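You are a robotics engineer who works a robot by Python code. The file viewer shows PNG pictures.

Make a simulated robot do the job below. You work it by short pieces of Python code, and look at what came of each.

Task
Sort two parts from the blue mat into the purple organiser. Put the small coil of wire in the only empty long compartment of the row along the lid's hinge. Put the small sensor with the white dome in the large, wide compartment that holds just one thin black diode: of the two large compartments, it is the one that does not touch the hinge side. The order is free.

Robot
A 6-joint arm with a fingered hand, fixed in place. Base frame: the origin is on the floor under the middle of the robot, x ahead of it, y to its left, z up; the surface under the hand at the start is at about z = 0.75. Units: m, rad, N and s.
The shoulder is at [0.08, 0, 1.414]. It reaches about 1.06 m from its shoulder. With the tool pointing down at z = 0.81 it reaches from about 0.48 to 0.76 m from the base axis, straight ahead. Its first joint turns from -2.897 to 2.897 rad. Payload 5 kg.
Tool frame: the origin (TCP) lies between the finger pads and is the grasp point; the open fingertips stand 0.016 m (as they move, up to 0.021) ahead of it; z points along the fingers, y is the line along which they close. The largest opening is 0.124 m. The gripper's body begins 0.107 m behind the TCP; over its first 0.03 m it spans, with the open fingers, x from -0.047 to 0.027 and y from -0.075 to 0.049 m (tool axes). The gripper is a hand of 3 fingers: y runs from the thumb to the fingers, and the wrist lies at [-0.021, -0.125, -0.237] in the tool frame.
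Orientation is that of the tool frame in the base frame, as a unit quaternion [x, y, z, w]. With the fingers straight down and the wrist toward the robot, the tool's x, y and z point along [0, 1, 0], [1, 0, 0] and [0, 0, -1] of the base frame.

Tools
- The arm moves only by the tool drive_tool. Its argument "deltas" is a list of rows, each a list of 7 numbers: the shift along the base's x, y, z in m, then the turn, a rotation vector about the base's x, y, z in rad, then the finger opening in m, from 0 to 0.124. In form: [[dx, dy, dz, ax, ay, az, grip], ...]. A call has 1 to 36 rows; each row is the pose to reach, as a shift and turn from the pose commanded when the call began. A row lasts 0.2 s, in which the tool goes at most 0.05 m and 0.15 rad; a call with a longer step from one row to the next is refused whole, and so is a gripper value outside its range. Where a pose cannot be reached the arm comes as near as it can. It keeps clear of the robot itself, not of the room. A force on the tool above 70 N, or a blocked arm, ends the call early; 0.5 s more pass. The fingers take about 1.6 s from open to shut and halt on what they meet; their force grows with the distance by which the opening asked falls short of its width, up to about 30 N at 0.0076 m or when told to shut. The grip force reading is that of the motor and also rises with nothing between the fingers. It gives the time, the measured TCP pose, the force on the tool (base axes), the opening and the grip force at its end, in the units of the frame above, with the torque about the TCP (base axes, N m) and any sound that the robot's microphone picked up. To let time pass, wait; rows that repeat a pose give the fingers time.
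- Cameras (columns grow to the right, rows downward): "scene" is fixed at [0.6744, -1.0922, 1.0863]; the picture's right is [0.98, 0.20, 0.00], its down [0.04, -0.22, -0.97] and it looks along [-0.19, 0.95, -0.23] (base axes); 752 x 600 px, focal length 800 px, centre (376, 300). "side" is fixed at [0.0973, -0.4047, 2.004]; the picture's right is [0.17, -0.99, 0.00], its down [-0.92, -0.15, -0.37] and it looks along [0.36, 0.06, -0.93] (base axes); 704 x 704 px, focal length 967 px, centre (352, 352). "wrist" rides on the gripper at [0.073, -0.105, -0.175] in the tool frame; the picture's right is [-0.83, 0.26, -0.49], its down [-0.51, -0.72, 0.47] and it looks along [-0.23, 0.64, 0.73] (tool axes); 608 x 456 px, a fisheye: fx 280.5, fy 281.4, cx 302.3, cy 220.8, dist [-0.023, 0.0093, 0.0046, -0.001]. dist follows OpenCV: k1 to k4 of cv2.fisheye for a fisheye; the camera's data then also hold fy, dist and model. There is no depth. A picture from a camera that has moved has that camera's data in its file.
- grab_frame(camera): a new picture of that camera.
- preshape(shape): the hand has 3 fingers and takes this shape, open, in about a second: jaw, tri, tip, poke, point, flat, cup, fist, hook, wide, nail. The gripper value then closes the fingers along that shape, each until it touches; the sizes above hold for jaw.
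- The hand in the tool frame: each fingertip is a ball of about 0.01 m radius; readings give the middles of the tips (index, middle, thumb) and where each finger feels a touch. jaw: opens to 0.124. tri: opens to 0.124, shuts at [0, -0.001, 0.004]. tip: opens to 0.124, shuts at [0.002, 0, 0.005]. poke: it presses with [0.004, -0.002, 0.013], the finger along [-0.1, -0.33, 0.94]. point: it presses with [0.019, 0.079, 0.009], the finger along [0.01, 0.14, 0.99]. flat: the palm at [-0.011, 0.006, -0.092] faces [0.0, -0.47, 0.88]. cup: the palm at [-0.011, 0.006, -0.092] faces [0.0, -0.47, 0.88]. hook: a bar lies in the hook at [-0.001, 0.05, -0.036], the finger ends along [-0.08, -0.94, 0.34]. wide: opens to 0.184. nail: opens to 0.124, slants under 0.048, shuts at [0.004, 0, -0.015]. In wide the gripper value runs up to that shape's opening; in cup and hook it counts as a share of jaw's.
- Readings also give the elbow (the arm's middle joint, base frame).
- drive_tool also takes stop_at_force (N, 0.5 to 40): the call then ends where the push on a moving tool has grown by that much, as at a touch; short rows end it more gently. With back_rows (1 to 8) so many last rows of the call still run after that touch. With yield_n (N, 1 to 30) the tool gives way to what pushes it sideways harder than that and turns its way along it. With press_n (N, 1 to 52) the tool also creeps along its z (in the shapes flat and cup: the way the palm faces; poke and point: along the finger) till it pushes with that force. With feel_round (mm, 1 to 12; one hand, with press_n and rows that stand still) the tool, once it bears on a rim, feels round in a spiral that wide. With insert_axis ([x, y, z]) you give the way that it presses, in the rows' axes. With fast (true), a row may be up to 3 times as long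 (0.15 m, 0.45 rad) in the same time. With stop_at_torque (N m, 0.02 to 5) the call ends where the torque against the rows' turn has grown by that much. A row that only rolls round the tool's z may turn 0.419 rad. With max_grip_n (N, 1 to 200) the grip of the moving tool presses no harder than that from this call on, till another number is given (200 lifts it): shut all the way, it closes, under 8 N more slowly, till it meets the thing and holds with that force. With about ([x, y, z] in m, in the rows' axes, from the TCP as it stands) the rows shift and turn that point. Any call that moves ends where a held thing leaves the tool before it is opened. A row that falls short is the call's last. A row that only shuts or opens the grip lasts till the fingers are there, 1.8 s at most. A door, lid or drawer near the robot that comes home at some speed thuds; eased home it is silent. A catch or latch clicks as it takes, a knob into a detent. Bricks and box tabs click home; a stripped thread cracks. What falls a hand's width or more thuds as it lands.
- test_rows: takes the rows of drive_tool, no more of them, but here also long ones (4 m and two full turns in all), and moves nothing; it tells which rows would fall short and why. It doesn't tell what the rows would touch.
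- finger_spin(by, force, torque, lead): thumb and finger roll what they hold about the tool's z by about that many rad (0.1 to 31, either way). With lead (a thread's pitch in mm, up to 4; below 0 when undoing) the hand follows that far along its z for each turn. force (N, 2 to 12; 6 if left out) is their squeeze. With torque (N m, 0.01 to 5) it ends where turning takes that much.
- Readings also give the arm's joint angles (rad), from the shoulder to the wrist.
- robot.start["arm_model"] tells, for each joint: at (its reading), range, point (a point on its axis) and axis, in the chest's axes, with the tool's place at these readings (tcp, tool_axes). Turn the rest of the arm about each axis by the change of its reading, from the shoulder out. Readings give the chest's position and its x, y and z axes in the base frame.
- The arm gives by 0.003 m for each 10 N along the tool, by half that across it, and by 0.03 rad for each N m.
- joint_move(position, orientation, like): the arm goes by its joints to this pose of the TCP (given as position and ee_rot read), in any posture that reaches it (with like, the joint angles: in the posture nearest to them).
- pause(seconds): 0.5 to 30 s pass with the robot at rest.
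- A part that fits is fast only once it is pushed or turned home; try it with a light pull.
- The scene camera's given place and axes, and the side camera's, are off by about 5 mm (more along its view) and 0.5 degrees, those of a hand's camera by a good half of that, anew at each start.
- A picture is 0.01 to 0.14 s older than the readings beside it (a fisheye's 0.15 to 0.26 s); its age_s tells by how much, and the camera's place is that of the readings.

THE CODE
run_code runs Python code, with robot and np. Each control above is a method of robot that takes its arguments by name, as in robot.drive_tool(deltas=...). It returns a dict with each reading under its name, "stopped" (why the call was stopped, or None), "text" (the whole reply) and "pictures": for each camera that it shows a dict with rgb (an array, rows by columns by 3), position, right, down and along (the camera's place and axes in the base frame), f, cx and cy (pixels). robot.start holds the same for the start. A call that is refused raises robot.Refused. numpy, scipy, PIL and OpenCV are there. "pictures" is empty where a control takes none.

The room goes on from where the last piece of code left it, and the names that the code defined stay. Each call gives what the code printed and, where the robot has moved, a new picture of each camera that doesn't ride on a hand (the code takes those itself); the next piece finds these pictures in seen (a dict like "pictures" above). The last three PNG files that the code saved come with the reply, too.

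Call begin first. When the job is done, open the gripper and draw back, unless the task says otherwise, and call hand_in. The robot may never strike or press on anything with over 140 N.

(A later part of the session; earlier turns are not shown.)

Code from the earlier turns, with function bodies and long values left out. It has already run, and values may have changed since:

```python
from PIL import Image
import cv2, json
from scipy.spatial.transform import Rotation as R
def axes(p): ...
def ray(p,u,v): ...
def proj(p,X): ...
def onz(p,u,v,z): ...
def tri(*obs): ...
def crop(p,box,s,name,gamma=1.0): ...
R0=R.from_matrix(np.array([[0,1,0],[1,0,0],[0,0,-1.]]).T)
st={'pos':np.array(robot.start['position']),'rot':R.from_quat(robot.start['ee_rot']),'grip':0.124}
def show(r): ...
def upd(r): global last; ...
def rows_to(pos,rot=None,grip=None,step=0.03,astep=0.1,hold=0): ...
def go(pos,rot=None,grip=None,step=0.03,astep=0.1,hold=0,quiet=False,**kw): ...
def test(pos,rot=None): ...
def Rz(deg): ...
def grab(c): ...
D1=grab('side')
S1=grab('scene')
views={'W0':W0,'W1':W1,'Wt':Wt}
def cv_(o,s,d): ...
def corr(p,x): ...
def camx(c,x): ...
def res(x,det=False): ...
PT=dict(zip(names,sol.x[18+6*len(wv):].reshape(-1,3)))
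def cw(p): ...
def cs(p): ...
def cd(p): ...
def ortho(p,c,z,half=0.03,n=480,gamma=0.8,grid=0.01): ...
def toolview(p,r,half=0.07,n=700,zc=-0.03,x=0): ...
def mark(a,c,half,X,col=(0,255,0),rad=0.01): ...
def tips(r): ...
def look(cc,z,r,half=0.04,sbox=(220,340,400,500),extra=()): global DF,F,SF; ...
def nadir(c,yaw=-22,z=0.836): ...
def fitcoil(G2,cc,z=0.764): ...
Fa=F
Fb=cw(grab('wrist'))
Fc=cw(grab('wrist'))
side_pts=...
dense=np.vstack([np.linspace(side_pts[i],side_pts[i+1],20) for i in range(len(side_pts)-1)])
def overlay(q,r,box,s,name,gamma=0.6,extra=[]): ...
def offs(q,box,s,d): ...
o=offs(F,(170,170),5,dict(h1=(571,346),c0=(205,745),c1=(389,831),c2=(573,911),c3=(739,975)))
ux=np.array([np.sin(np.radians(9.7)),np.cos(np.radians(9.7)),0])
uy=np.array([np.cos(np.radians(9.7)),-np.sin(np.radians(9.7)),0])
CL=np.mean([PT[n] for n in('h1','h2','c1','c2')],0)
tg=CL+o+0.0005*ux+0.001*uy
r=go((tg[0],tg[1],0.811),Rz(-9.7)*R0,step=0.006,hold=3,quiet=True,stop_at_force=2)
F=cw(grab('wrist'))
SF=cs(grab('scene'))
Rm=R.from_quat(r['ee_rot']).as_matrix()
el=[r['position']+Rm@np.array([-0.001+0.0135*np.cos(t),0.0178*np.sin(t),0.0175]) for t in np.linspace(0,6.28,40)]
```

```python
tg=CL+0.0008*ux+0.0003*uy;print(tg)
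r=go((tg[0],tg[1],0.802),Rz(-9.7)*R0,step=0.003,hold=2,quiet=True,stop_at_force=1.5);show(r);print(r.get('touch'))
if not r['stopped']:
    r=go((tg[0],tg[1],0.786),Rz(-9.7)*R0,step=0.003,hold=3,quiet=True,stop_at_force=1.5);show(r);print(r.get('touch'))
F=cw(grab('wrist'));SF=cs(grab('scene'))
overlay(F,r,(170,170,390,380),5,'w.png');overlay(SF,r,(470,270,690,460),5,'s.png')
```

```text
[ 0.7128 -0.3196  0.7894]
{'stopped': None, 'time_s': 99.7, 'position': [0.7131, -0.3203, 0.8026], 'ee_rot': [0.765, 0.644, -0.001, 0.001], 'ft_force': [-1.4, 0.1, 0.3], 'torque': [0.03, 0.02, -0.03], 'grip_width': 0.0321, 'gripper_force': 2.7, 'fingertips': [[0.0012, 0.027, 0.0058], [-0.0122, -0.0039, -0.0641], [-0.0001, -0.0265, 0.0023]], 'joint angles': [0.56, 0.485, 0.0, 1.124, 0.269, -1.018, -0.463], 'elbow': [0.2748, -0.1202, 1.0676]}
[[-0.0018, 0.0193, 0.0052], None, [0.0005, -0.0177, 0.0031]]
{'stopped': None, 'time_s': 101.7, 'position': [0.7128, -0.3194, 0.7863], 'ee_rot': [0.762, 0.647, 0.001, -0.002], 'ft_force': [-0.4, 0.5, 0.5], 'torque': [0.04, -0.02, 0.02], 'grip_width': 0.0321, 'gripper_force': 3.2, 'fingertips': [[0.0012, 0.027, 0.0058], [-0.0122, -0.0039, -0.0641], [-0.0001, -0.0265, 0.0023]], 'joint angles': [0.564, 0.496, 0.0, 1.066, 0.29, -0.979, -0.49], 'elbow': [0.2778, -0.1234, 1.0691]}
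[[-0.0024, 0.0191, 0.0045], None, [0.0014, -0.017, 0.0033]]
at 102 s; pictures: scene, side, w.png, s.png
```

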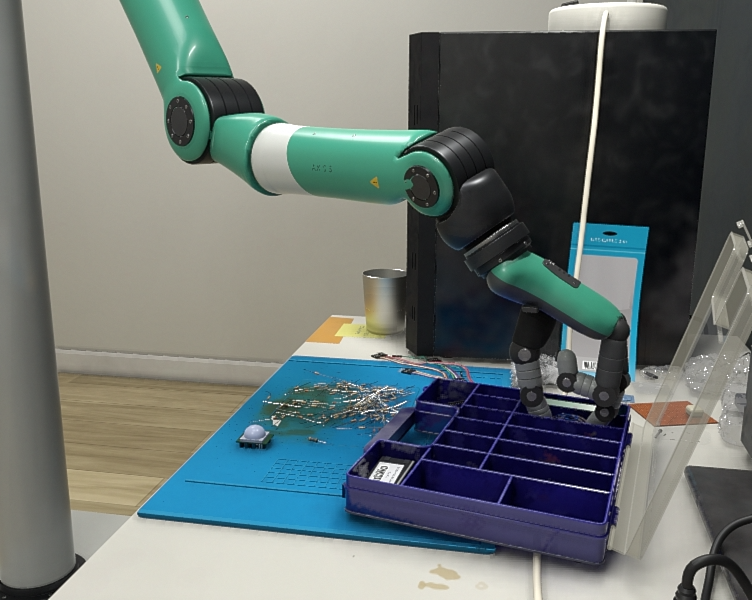

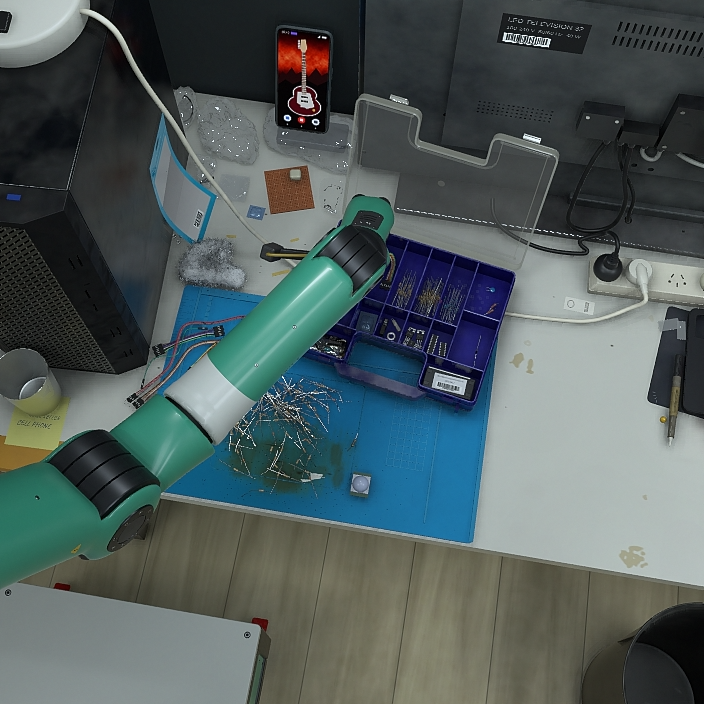

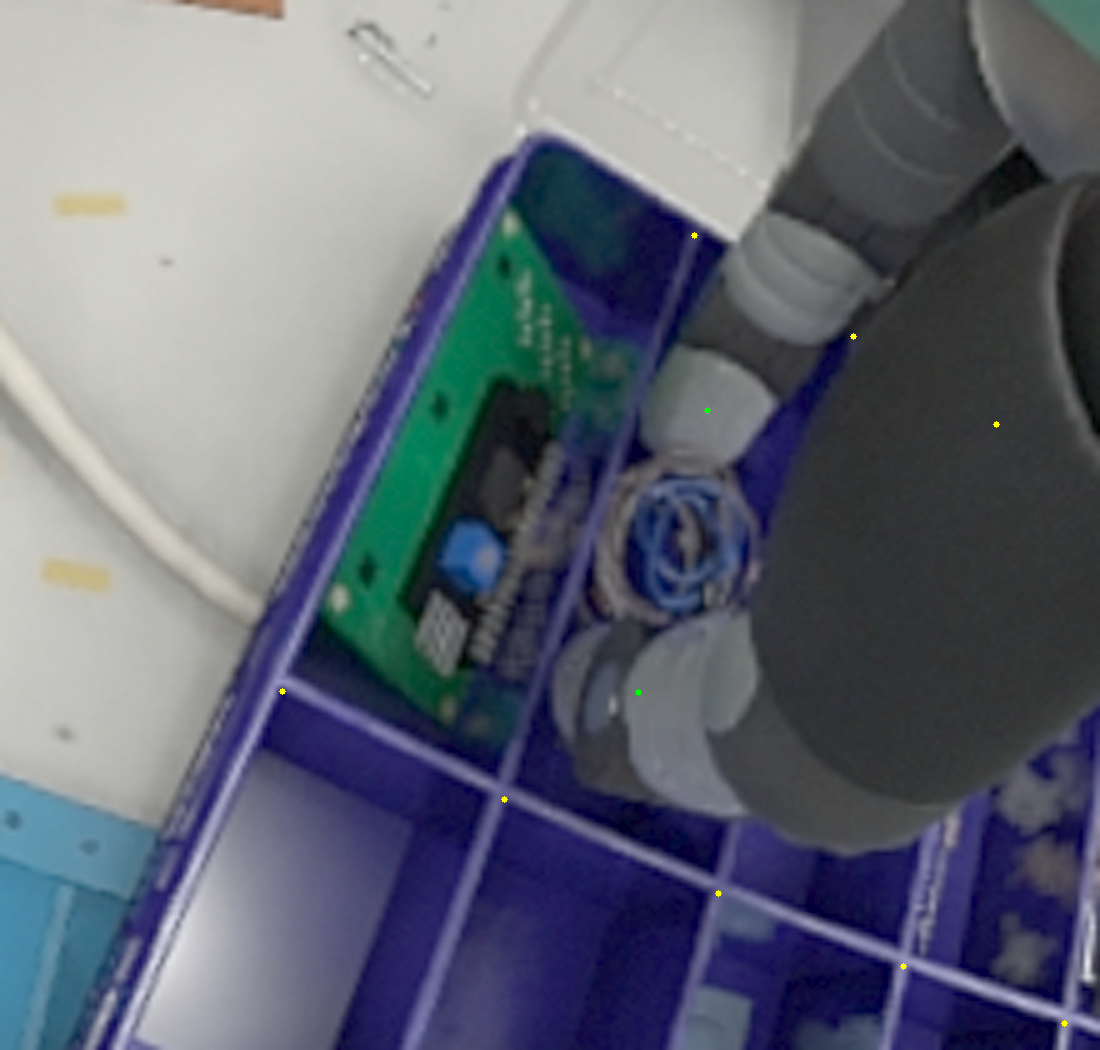

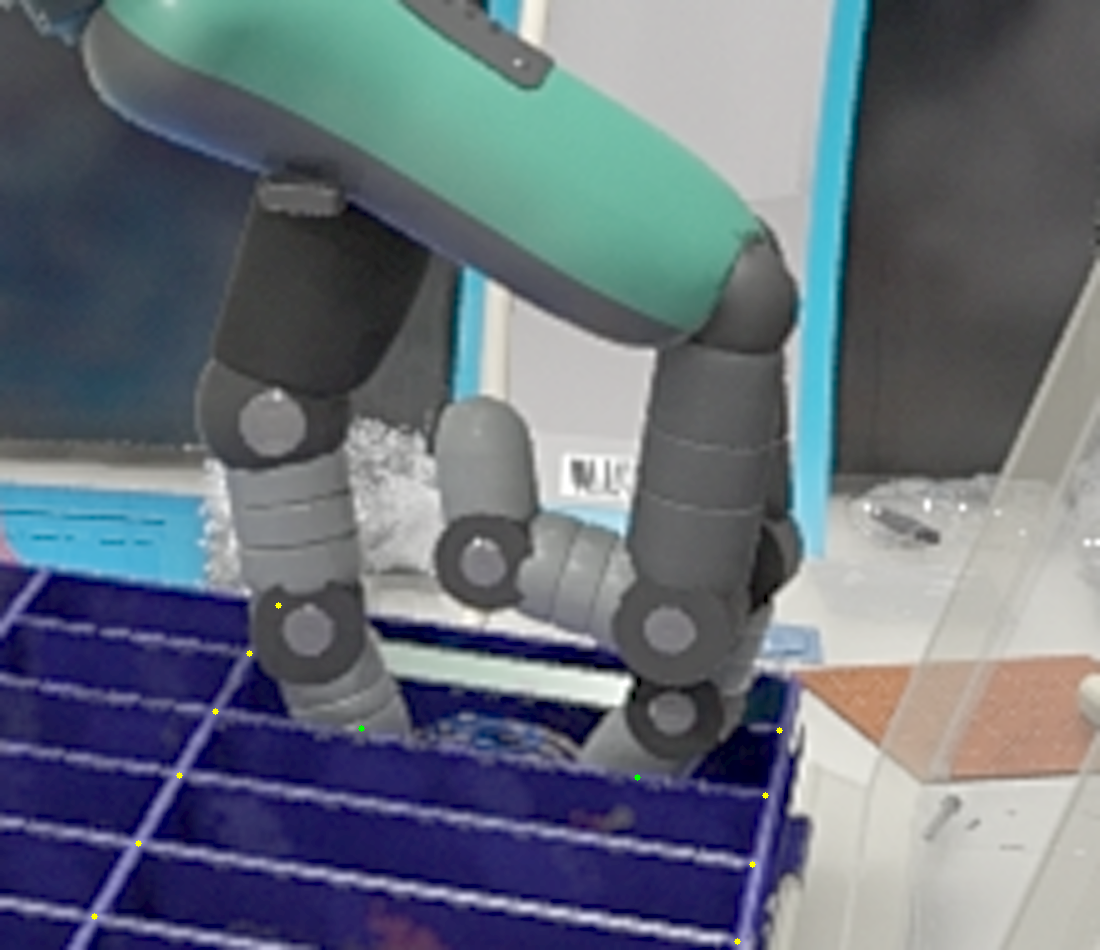

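```python
r=go((tg[0]+0.0005,tg[1],0.7735),Rz(-9.7)*R0,step=0.0015,hold=3,stop_at_force=1.5)
F=cw(grab('wrist'));SF=cs(grab('scene'))
overlay(F,r,(170,170,390,380),5,'w.png');overlay(SF,r,(470,270,690,460),5,'s.png')
```

```text
time_s: 103.8
position: [0.7121, -0.3193, 0.7774]
ee_rot: [0.765, 0.644, -0.002, 0.0]
ft_force: [-0.8, -0.6, 1.5]
torque: [0.0, 0.04, 0.02]
grip_width: 0.0328
gripper_force: 2.9
shape: tip
fingertips: [[0.0012, 0.027, 0.0058], [-0.0122, -0.0039, -0.0641], [0.0, -0.0261, 0.0031]]
touch: [[-0.0016, 0.019, 0.005], -, [0.0007, -0.0177, 0.0026]]
joint angles: [0.56, 0.496, 0.0, 1.042, 0.281, -0.948, -0.485]
elbow: [0.2781, -0.1238, 1.0676]
joints allow a turn about the tool's z of: [1.571, -0.698]
chest position: [0.0004, -0.0009, 1.4137]
chest axes: [[1.0, 0.0, 0.0], [0.0, 1.0, 0.0], [0.0, 0.0, 1.0]]
stopped in row 8: the force on the tool changed by as much as was asked; the commanded pose now lies on the row's line, as far along as the tool got
at 104 s; pictures: scene, side, w.png, s.png
```

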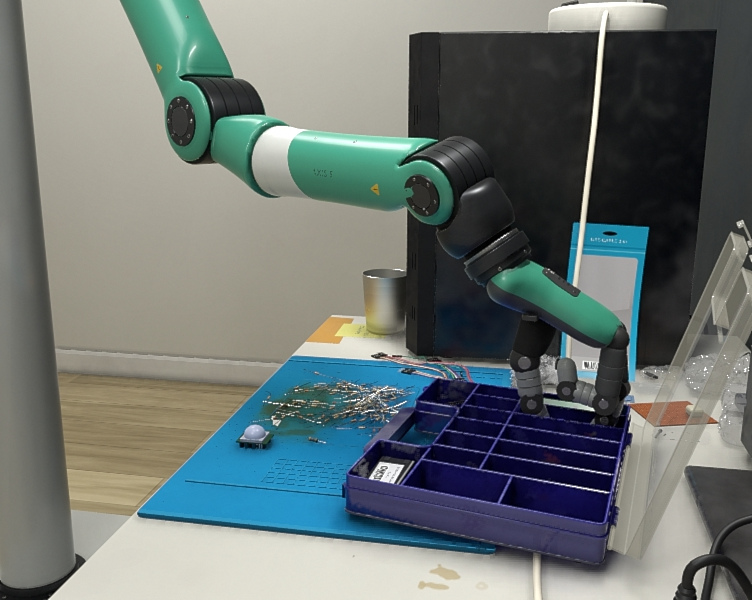

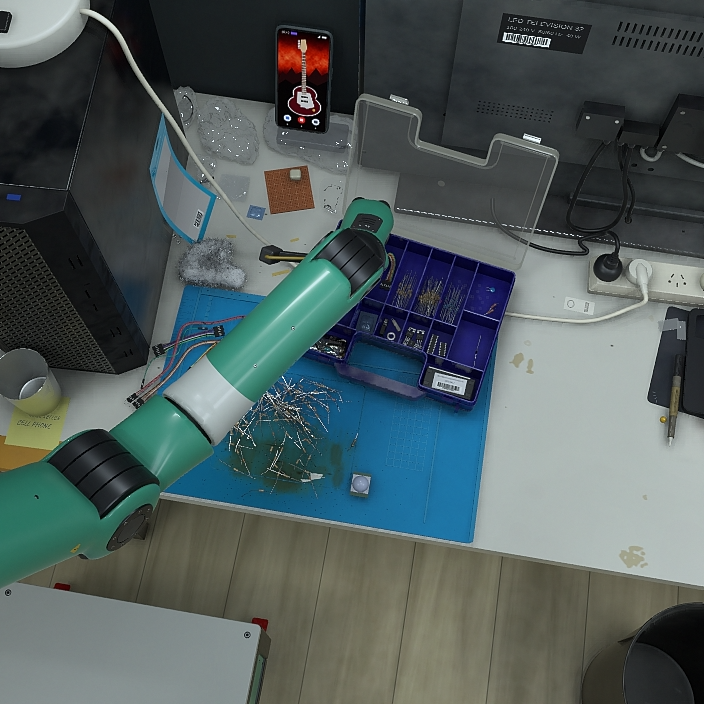

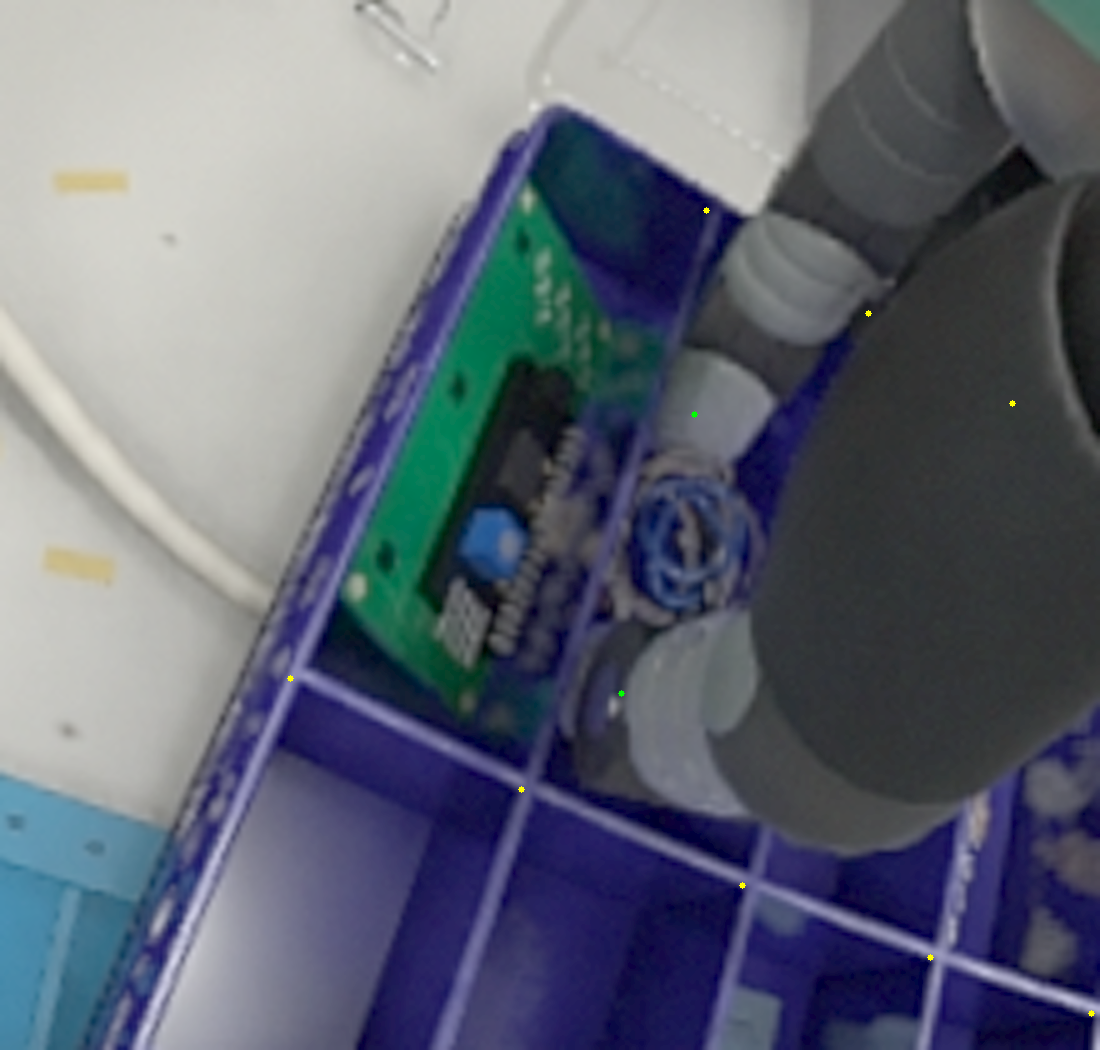

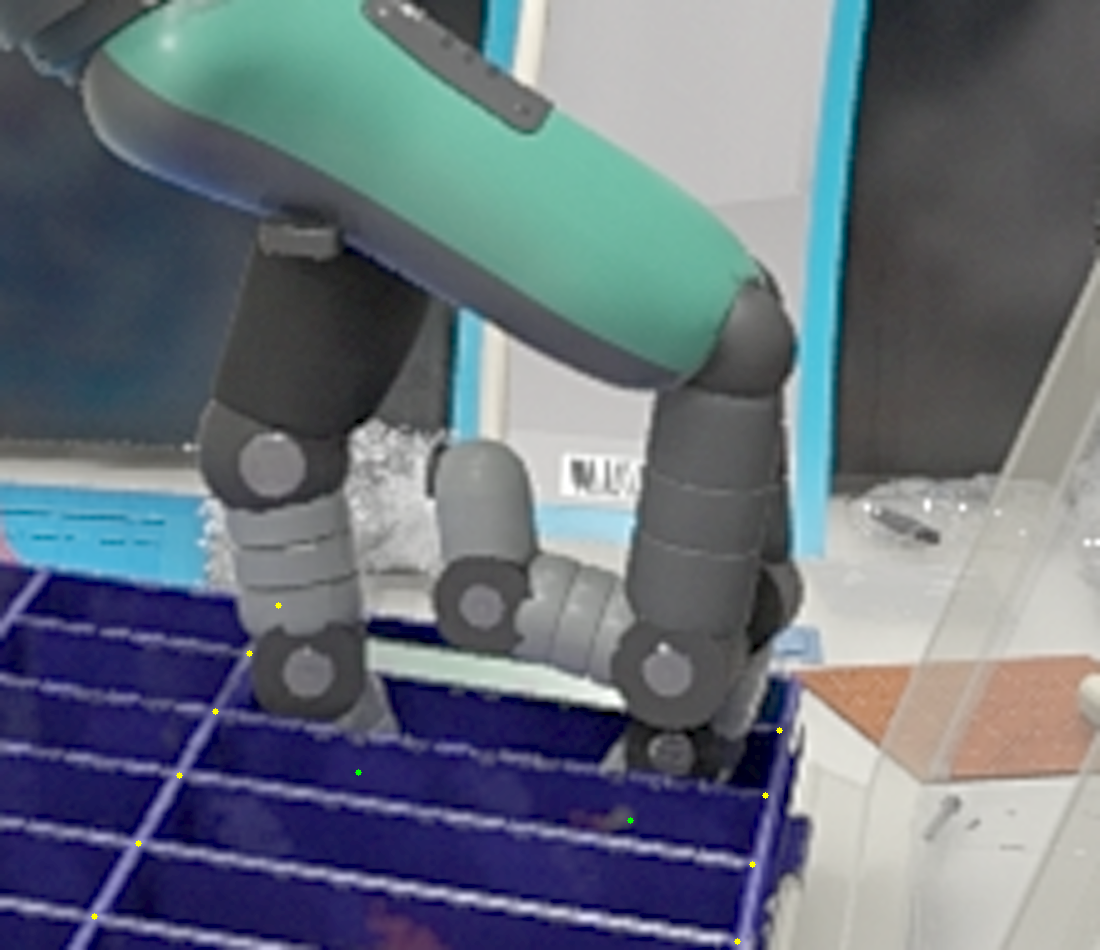

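```python
r=go(st['pos']+[0,0,0.001],grip=0.040,hold=3,quiet=True);show(r);print(r.get('touch'))
r=go(st['pos']+[0,0,0.015],step=0.003,hold=1,quiet=True,stop_at_force=3);show(r);print(r.get('touch'))
if not r['stopped']:
    r=go(st['pos']+[0,0,0.05],step=0.012,hold=2,quiet=True);show(r)
F=cw(grab('wrist'))
overlay(F,r,(170,170,390,380),5,'w.png')
```

```text
{'stopped': None, 'time_s': 107.7, 'position': [0.7133, -0.3183, 0.7781], 'ee_rot': [0.765, 0.644, -0.001, 0.001], 'ft_force': [-0.4, 0.0, 0.0], 'torque': [0.0, -0.02, -0.02], 'grip_width': 0.0382, 'gripper_force': 0.1, 'fingertips': [[0.0008, 0.0291, 0.0051], [-0.011, -0.0041, -0.0579], [0.0003, -0.0297, 0.0034]], 'joint angles': [0.56, 0.494, 0.0, 1.045, 0.281, -0.949, -0.485], 'elbow': [0.2767, -0.1235, 1.0674]}
None
{'stopped': None, 'time_s': 109.3, 'position': [0.7137, -0.3181, 0.7934], 'ee_rot': [0.765, 0.644, -0.001, 0.001], 'ft_force': [0.2, 0.3, 0.4], 'torque': [0.03, -0.04, -0.01], 'grip_width': 0.0388, 'gripper_force': 0.0, 'fingertips': [[0.0007, 0.03, 0.0043], [-0.0124, -0.0056, -0.0575], [0.0003, -0.0297, 0.0034]], 'joint angles': [0.56, 0.487, 0.0, 1.098, 0.272, -0.993, -0.469], 'elbow': [0.2733, -0.1222, 1.068]}
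None
{'stopped': None, 'time_s': 110.8, 'position': [0.7119, -0.3177, 0.842], 'ee_rot': [0.765, 0.644, -0.001, 0.001], 'ft_force': [-0.1, 0.0, -0.6], 'torque': [0.0, -0.01, 0.02], 'grip_width': 0.0388, 'gripper_force': 0.1, 'fingertips': [[0.0007, 0.03, 0.0043], [-0.0124, -0.0056, -0.0575], [0.0003, -0.0297, 0.0034]], 'joint angles': [0.56, 0.483, 0.0, 1.239, 0.251, -1.124, -0.429], 'elbow': [0.2735, -0.1209, 1.0633]}
at 111 s; pictures: scene, side, w.png
```

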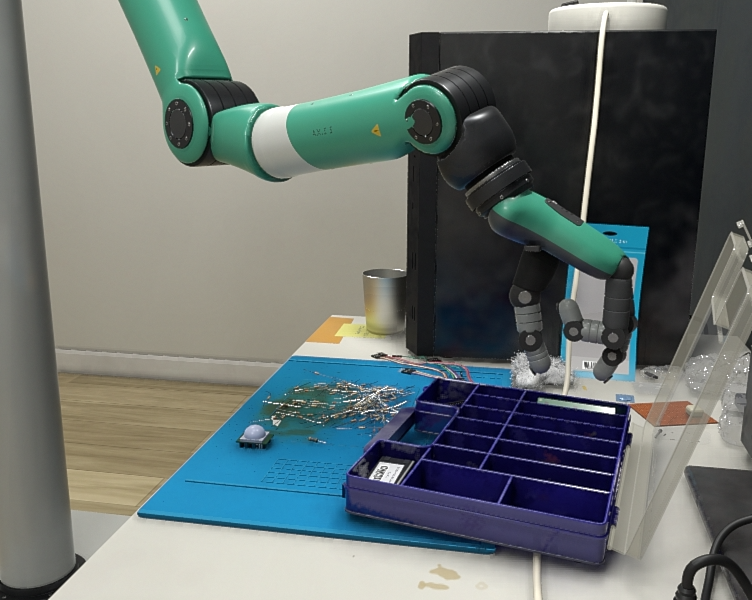

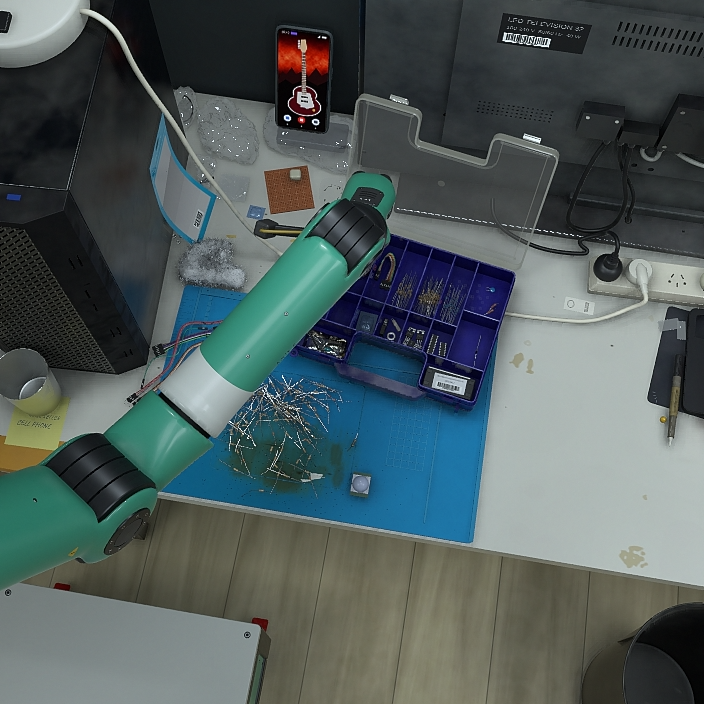

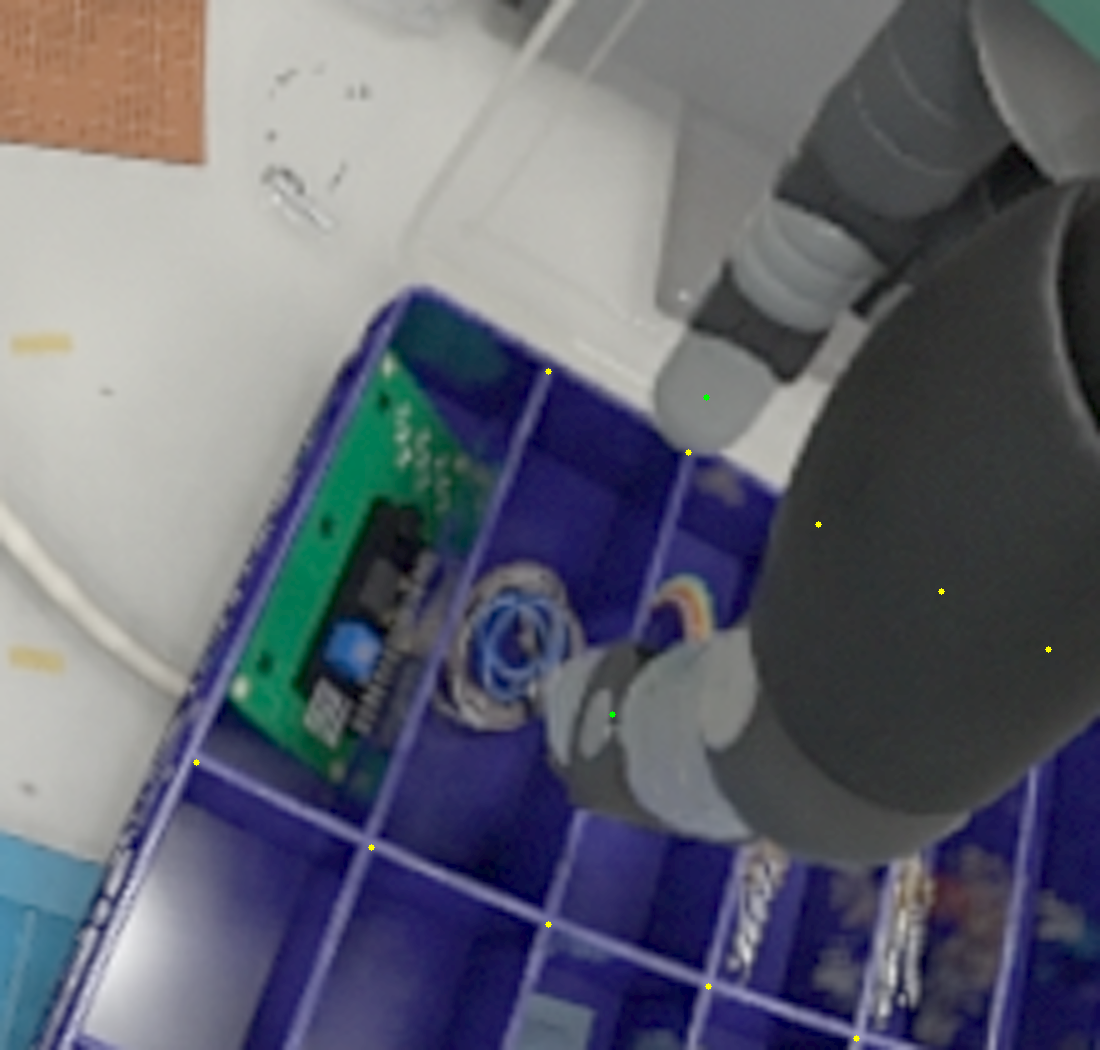

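```python
CD=np.mean([PT[n] for n in('q5','q6','q7','q8')],0)
Cv=cw(views['C']);Ev=cw(views['E'])
for nm,ob in dict(body=[(Cv,966/4,95+774/4),(cd(D1),280+981/5,200+762/5),(Ev,455/2,541/2)],end1=[(Cv,992/4,95+688/4),(cd(D1),280+1003/5,200+678/5),(Ev,436/2,497/2)]).items():
    X,e=tri(*ob);print(nm,X,e,'along',(X-CD)@uy,'lat',(X-CD)@ux)
print(CD,[( round((PT[n]-CD)@uy,4),round((PT[n]-CD)@ux,4)) for n in('q5','q6','q7','q8')])
r=go((0.60,-0.36,0.87),quiet=True)
test((0.4038,-0.3703,0.85),Rz(-90)*R0)
r=go((0.4038,-0.3703,0.85),Rz(-90)*R0,grip=0.04,hold=1,quiet=True);show(r)
r=go((0.4030,-0.3708,0.805),Rz(-90)*R0,step=0.012,hold=5,quiet=True);show(r)
look((0.4038,-0.3703),0.763,r,sbox=(180,350,340,490),extra=(cw(views['A']),))
```

```text
body [ 0.6133 -0.4959  0.763 ] [0.0003, 0.0001, 0.0002] along -0.0037473817344929323 lat -0.008664432775376549
end1 [ 0.6407 -0.4992  0.7615] [0.0003, 0.001, 0.0009] along 0.023817609058894334 lat -0.007269799120330392
[ 0.6185 -0.488   0.7917] [(np.float64(0.0385), np.float64(0.0258)), (np.float64(0.0388), np.float64(-0.026)), (np.float64(-0.0391), np.float64(-0.0258)), (np.float64(-0.0381), np.float64(0.026))]
every row is in reach
fingertips at the last pose, as now bent (base frame): [[0.405, -0.4, 0.846], [0.391, -0.365, 0.908], [0.404, -0.34, 0.848]]
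{'stopped': None, 'time_s': 115.7, 'position': [0.4039, -0.3705, 0.8503], 'ee_rot': [1.0, 0.0, 0.003, 0.0], 'ft_force': [-0.1, 0.0, -0.5], 'torque': [-0.01, 0.0, 0.0], 'grip_width': 0.0388, 'gripper_force': 0.1, 'fingertips': [[0.0007, 0.03, 0.0043], [-0.0124, -0.0056, -0.0575], [0.0003, -0.0297, 0.0034]], 'joint angles': [0.681, -0.023, 0.0, 1.948, -0.485, -1.489, 0.824], 'elbow': [0.1014, -0.019, 0.9995]}
{'stopped': None, 'time_s': 117.5, 'position': [0.4043, -0.3696, 0.8049], 'ee_rot': [1.0, 0.0, -0.004, 0.0], 'ft_force': [0.3, -0.3, 0.5], 'torque': [0.02, 0.02, -0.01], 'grip_width': 0.0388, 'gripper_force': 0.0, 'fingertips': [[0.0007, 0.03, 0.0043], [-0.0124, -0.0056, -0.0575], [0.0003, -0.0297, 0.0034]], 'joint angles': [0.679, -0.04, 0.0, 1.841, -0.499, -1.388, 0.878], 'elbow': [0.0978, -0.0154, 0.9947]}
tips [[ 0.405  -0.3996  0.8006]
 [ 0.3924 -0.364   0.8625]
 [ 0.4046 -0.3399  0.8015]]
at 118 s; pictures: scene, side, a.png, s.png, w.png
```

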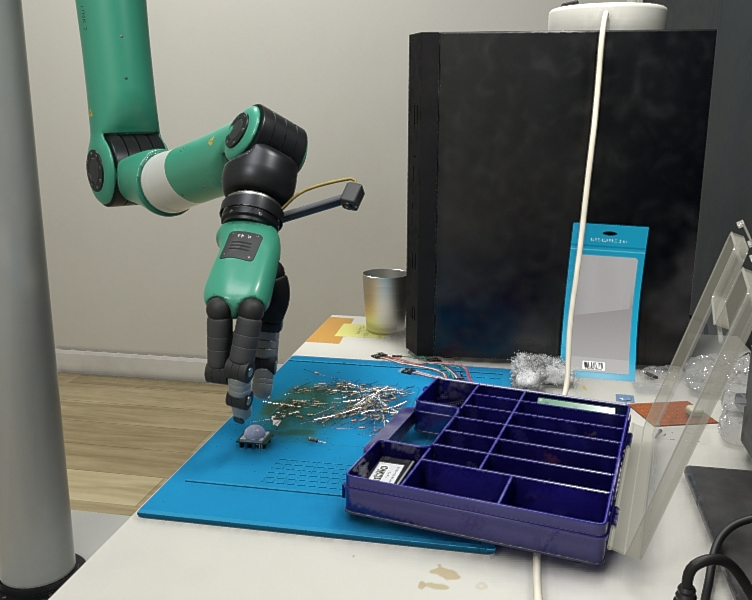

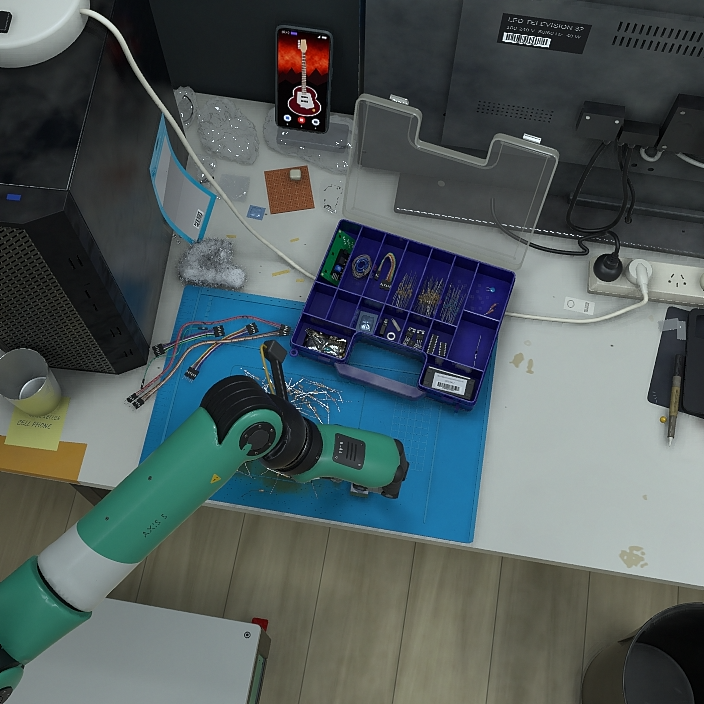

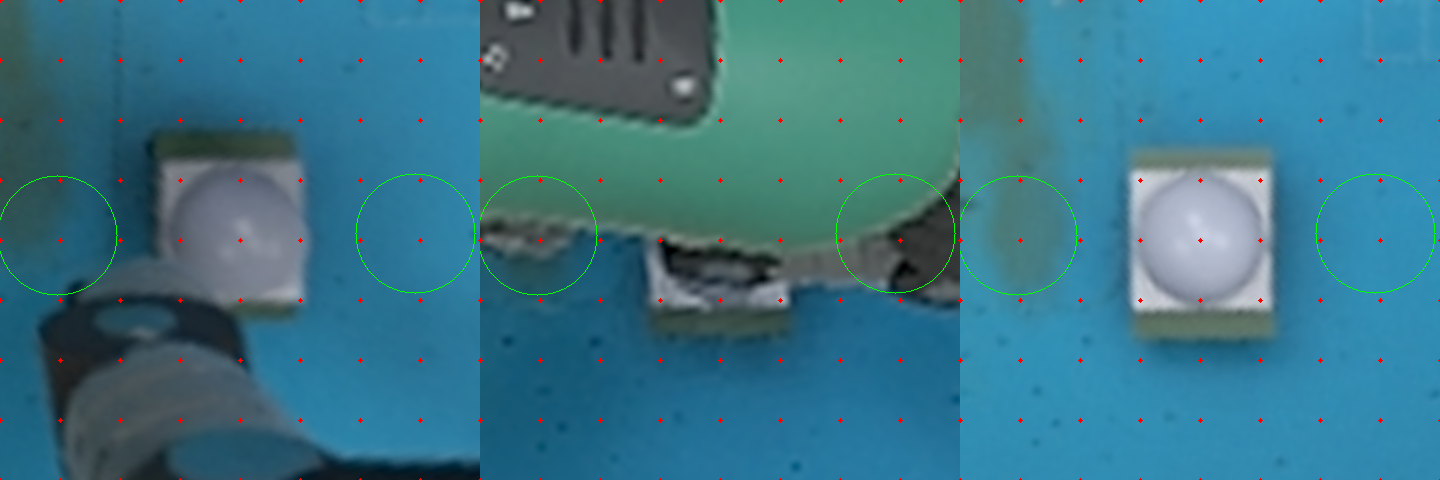

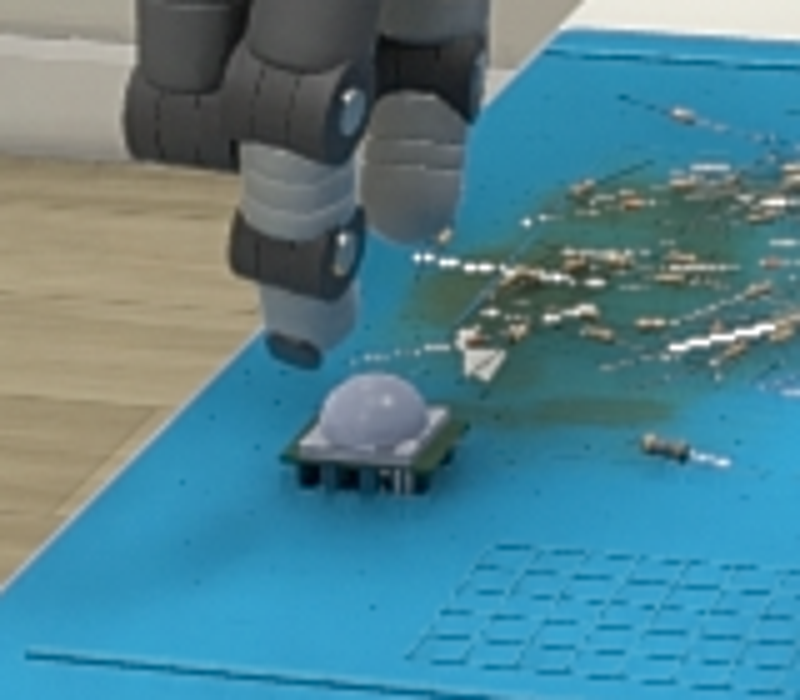

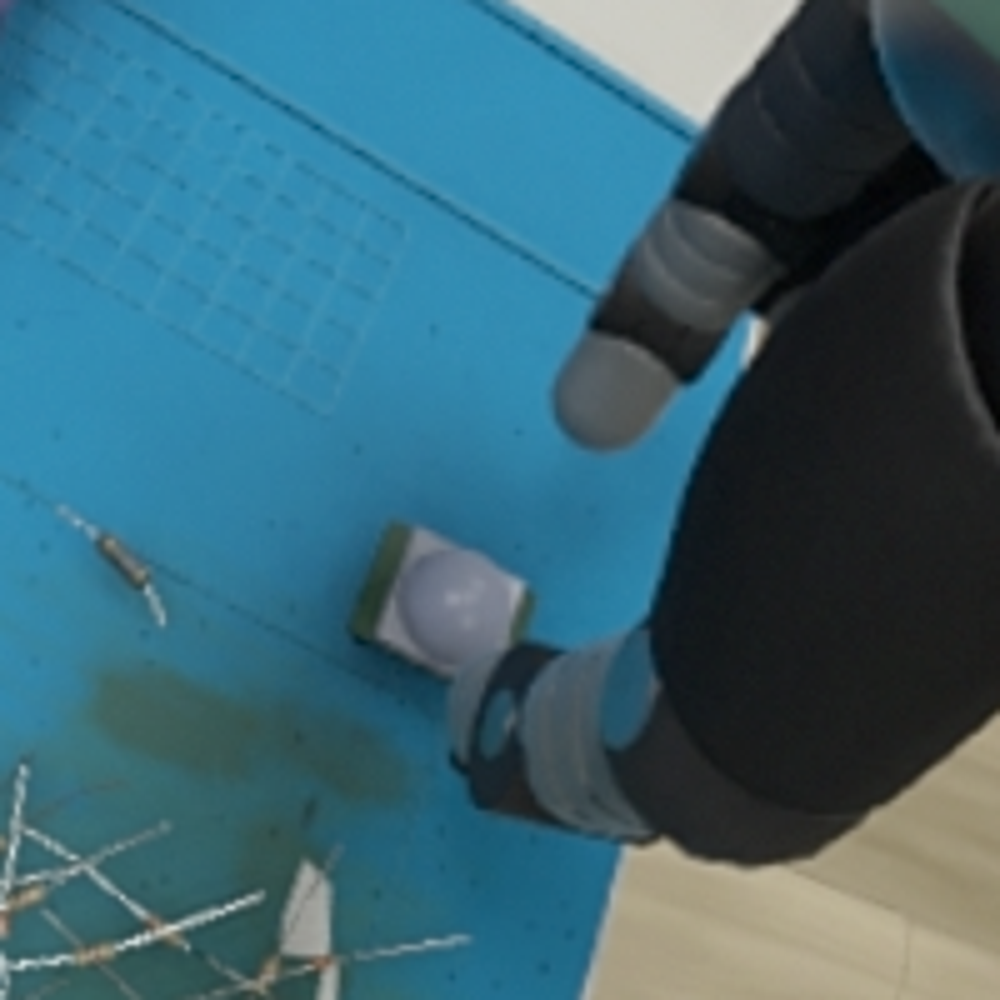

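```python
Ts=np.array([0.4036,-0.3700]);Rs=Rz(-90)*R0
r=go((*Ts,0.778),Rs,step=0.006,hold=2,quiet=True,stop_at_force=2.5);show(r)
r=go((*Ts,0.766),step=0.0015,hold=0,quiet=True,stop_at_force=1.5);show(r);print(r.get('touch'))
zt=r['position'][2]
r=go((*Ts,zt+0.0015),hold=3,quiet=True);show(r);print(r.get('touch'))
look((0.4038,-0.3703),0.763,r,sbox=(180,350,340,490),extra=(cw(views['A']),))
```

```text
{'stopped': None, 'time_s': 119.2, 'position': [0.4024, -0.3703, 0.7792], 'ee_rot': [1.0, 0.0, 0.001, -0.001], 'ft_force': [-1.1, 0.3, 0.1], 'torque': [0.01, -0.01, -0.01], 'grip_width': 0.0388, 'gripper_force': 0.2, 'fingertips': [[0.0007, 0.03, 0.0043], [-0.0124, -0.0056, -0.0575], [0.0003, -0.0297, 0.0034]], 'joint angles': [0.686, -0.049, 0.0, 1.778, -0.499, -1.318, 0.911], 'elbow': [0.0991, -0.01, 0.9952]}
{'stopped': "stopped in row 8: the force on the tool changed by as much as was asked; the commanded pose now lies on the row's line, as far along as the tool got", 'time_s': 121.3, 'position': [0.4033, -0.3697, 0.7703], 'ee_rot': [1.0, 0.0, 0.002, -0.001], 'ft_force': [-0.2, 0.1, 0.1], 'torque': [-0.03, -0.01, 0.01], 'grip_width': 0.039, 'gripper_force': 0.0, 'fingertips': [[0.0007, 0.03, 0.0043], [-0.0124, -0.0056, -0.0575], [0.0003, -0.0297, 0.0034]], 'joint angles': [0.684, -0.049, 0.0, 1.756, -0.504, -1.297, 0.925], 'elbow': [0.0991, -0.01, 0.9952]}
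[[0.004, 0.0333, 0.0169], None, None]
{'stopped': None, 'time_s': 122.3, 'position': [0.4036, -0.3708, 0.7698], 'ee_rot': [1.0, 0.0, 0.001, -0.001], 'ft_force': [0.3, -0.4, 0.7], 'torque': [0.01, -0.01, 0.0], 'grip_width': 0.0392, 'gripper_force': 0.0, 'fingertips': [[0.0007, 0.03, 0.0043], [-0.0134, -0.0037, -0.0574], [0.0003, -0.0297, 0.0034]], 'joint angles': [0.684, -0.049, 0.0, 1.759, -0.503, -1.3, 0.922], 'elbow': [0.0991, -0.01, 0.9952]}
None
tips [[ 0.4043 -0.4008  0.7654]
 [ 0.3901 -0.3672  0.8272]
 [ 0.4039 -0.3411  0.7665]]
at 122 s; pictures: scene, side, a.png, s.png, w.png
```

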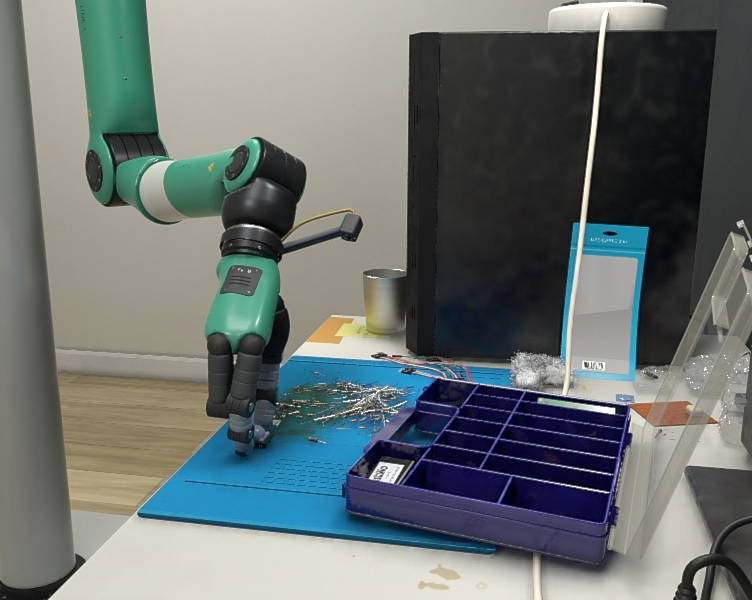

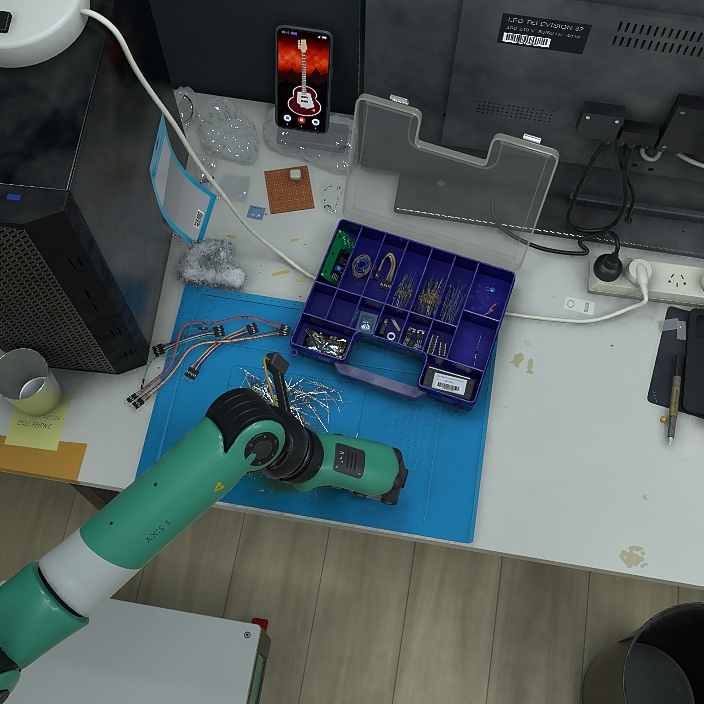

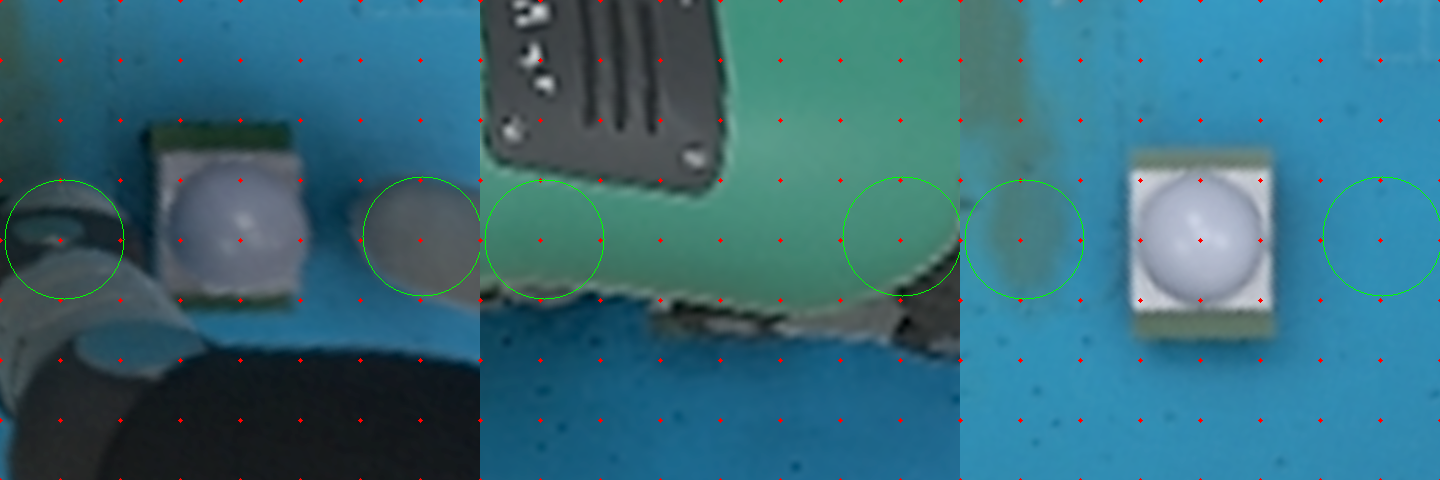

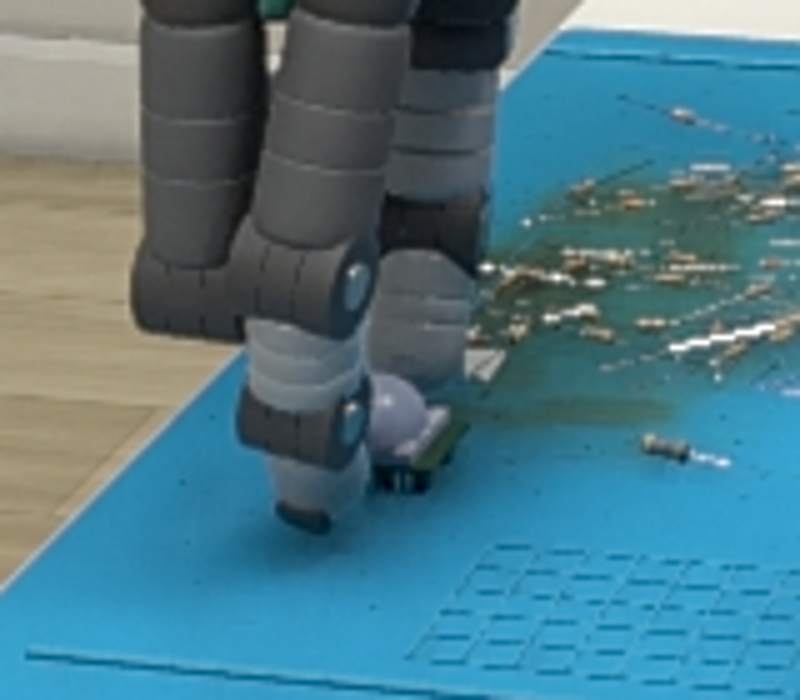

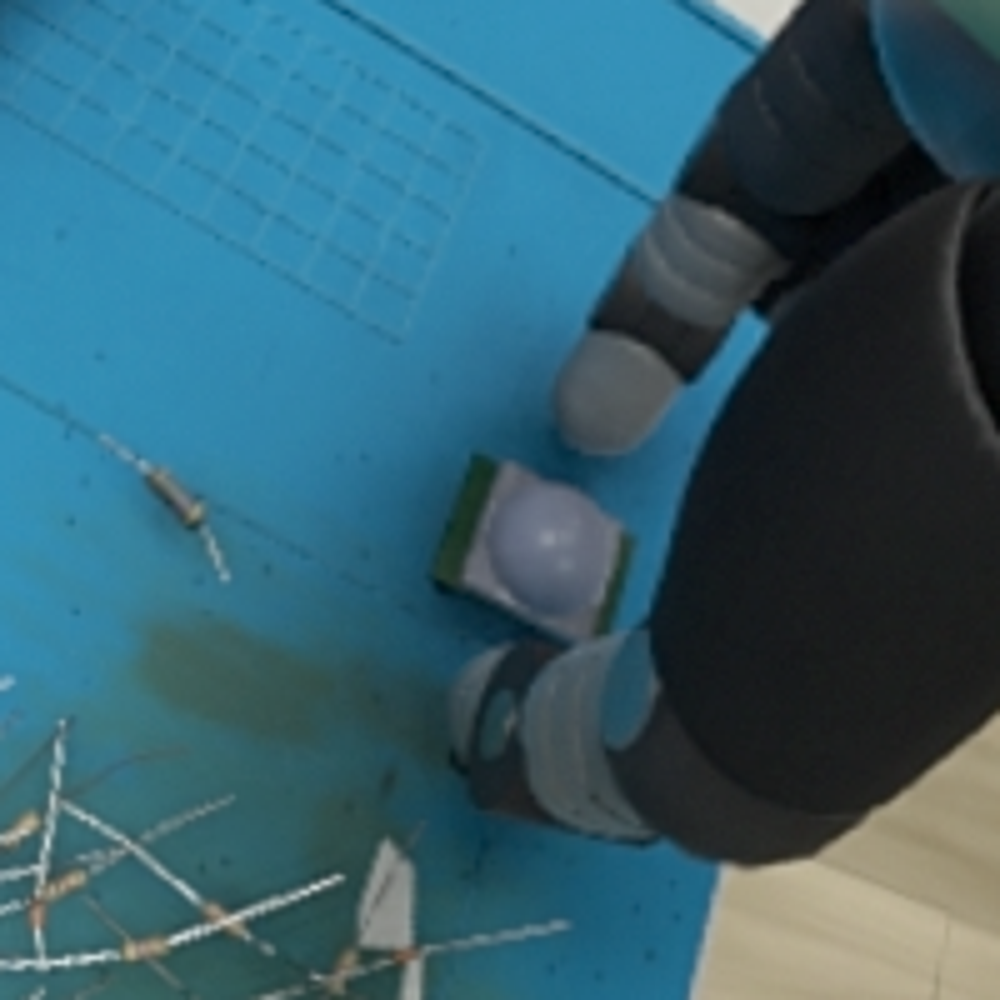

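```python
r=go(st['pos']+[0.001,0.0005,0.0004],hold=2,quiet=True);show(r)
for g in (0.030,0.026,0.022,0.018):
    r=go(st['pos'],grip=g,hold=2,quiet=True,max_grip_n=4);print(g,r['position'],r['grip_width'],r['gripper_force'],r['fingertips'],r.get('touch'))
look((0.4038,-0.3703),0.763,r,sbox=(180,350,340,490),extra=(cw(views['A']),))
```

```text
{'stopped': None, 'time_s': 122.9, 'position': [0.405, -0.3705, 0.7719], 'ee_rot': [1.0, 0.0, 0.001, -0.001], 'ft_force': [-0.6, 0.1, -0.3], 'torque': [0.01, 0.02, 0.0], 'grip_width': 0.0391, 'gripper_force': 0.1, 'fingertips': [[0.0007, 0.03, 0.0043], [-0.0134, -0.0037, -0.0574], [0.0003, -0.0297, 0.0034]], 'joint angles': [0.682, -0.047, 0.0, 1.759, -0.503, -1.304, 0.923], 'elbow': [0.0957, -0.0155, 0.9986]}
0.03 [0.4048, -0.3705, 0.7718] 0.0271 0.1 [[0.0019, 0.0251, 0.0059], [-0.0134, -0.0037, -0.0574], [0.0, -0.0267, 0.0038]] None
0.026 [0.4049, -0.3705, 0.7718] 0.0241 0.1 [[0.0024, 0.0226, 0.0068], [-0.0134, -0.0037, -0.0574], [-0.0012, -0.024, 0.0048]] None
0.022 [0.4049, -0.3705, 0.7718] 0.0218 0.0 [[0.0014, 0.0211, 0.005], [-0.0134, -0.0037, -0.0574], [-0.0002, -0.0238, 0.0046]] None
0.018 [0.4049, -0.3705, 0.7718] 0.0221 3.9 [[0.0027, 0.0191, 0.0044], [-0.0129, -0.0036, -0.065], [0.0005, -0.0185, 0.0037]] [[0.0019, 0.011, 0.0072], None, [0.0005, -0.0099, 0.006]]
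tips [[ 0.4076 -0.3896  0.7674]
 [ 0.3919 -0.367   0.8368]
 [ 0.4054 -0.352   0.7681]]
at 127 s; pictures: scene, side, a.png, s.png, w.png
```

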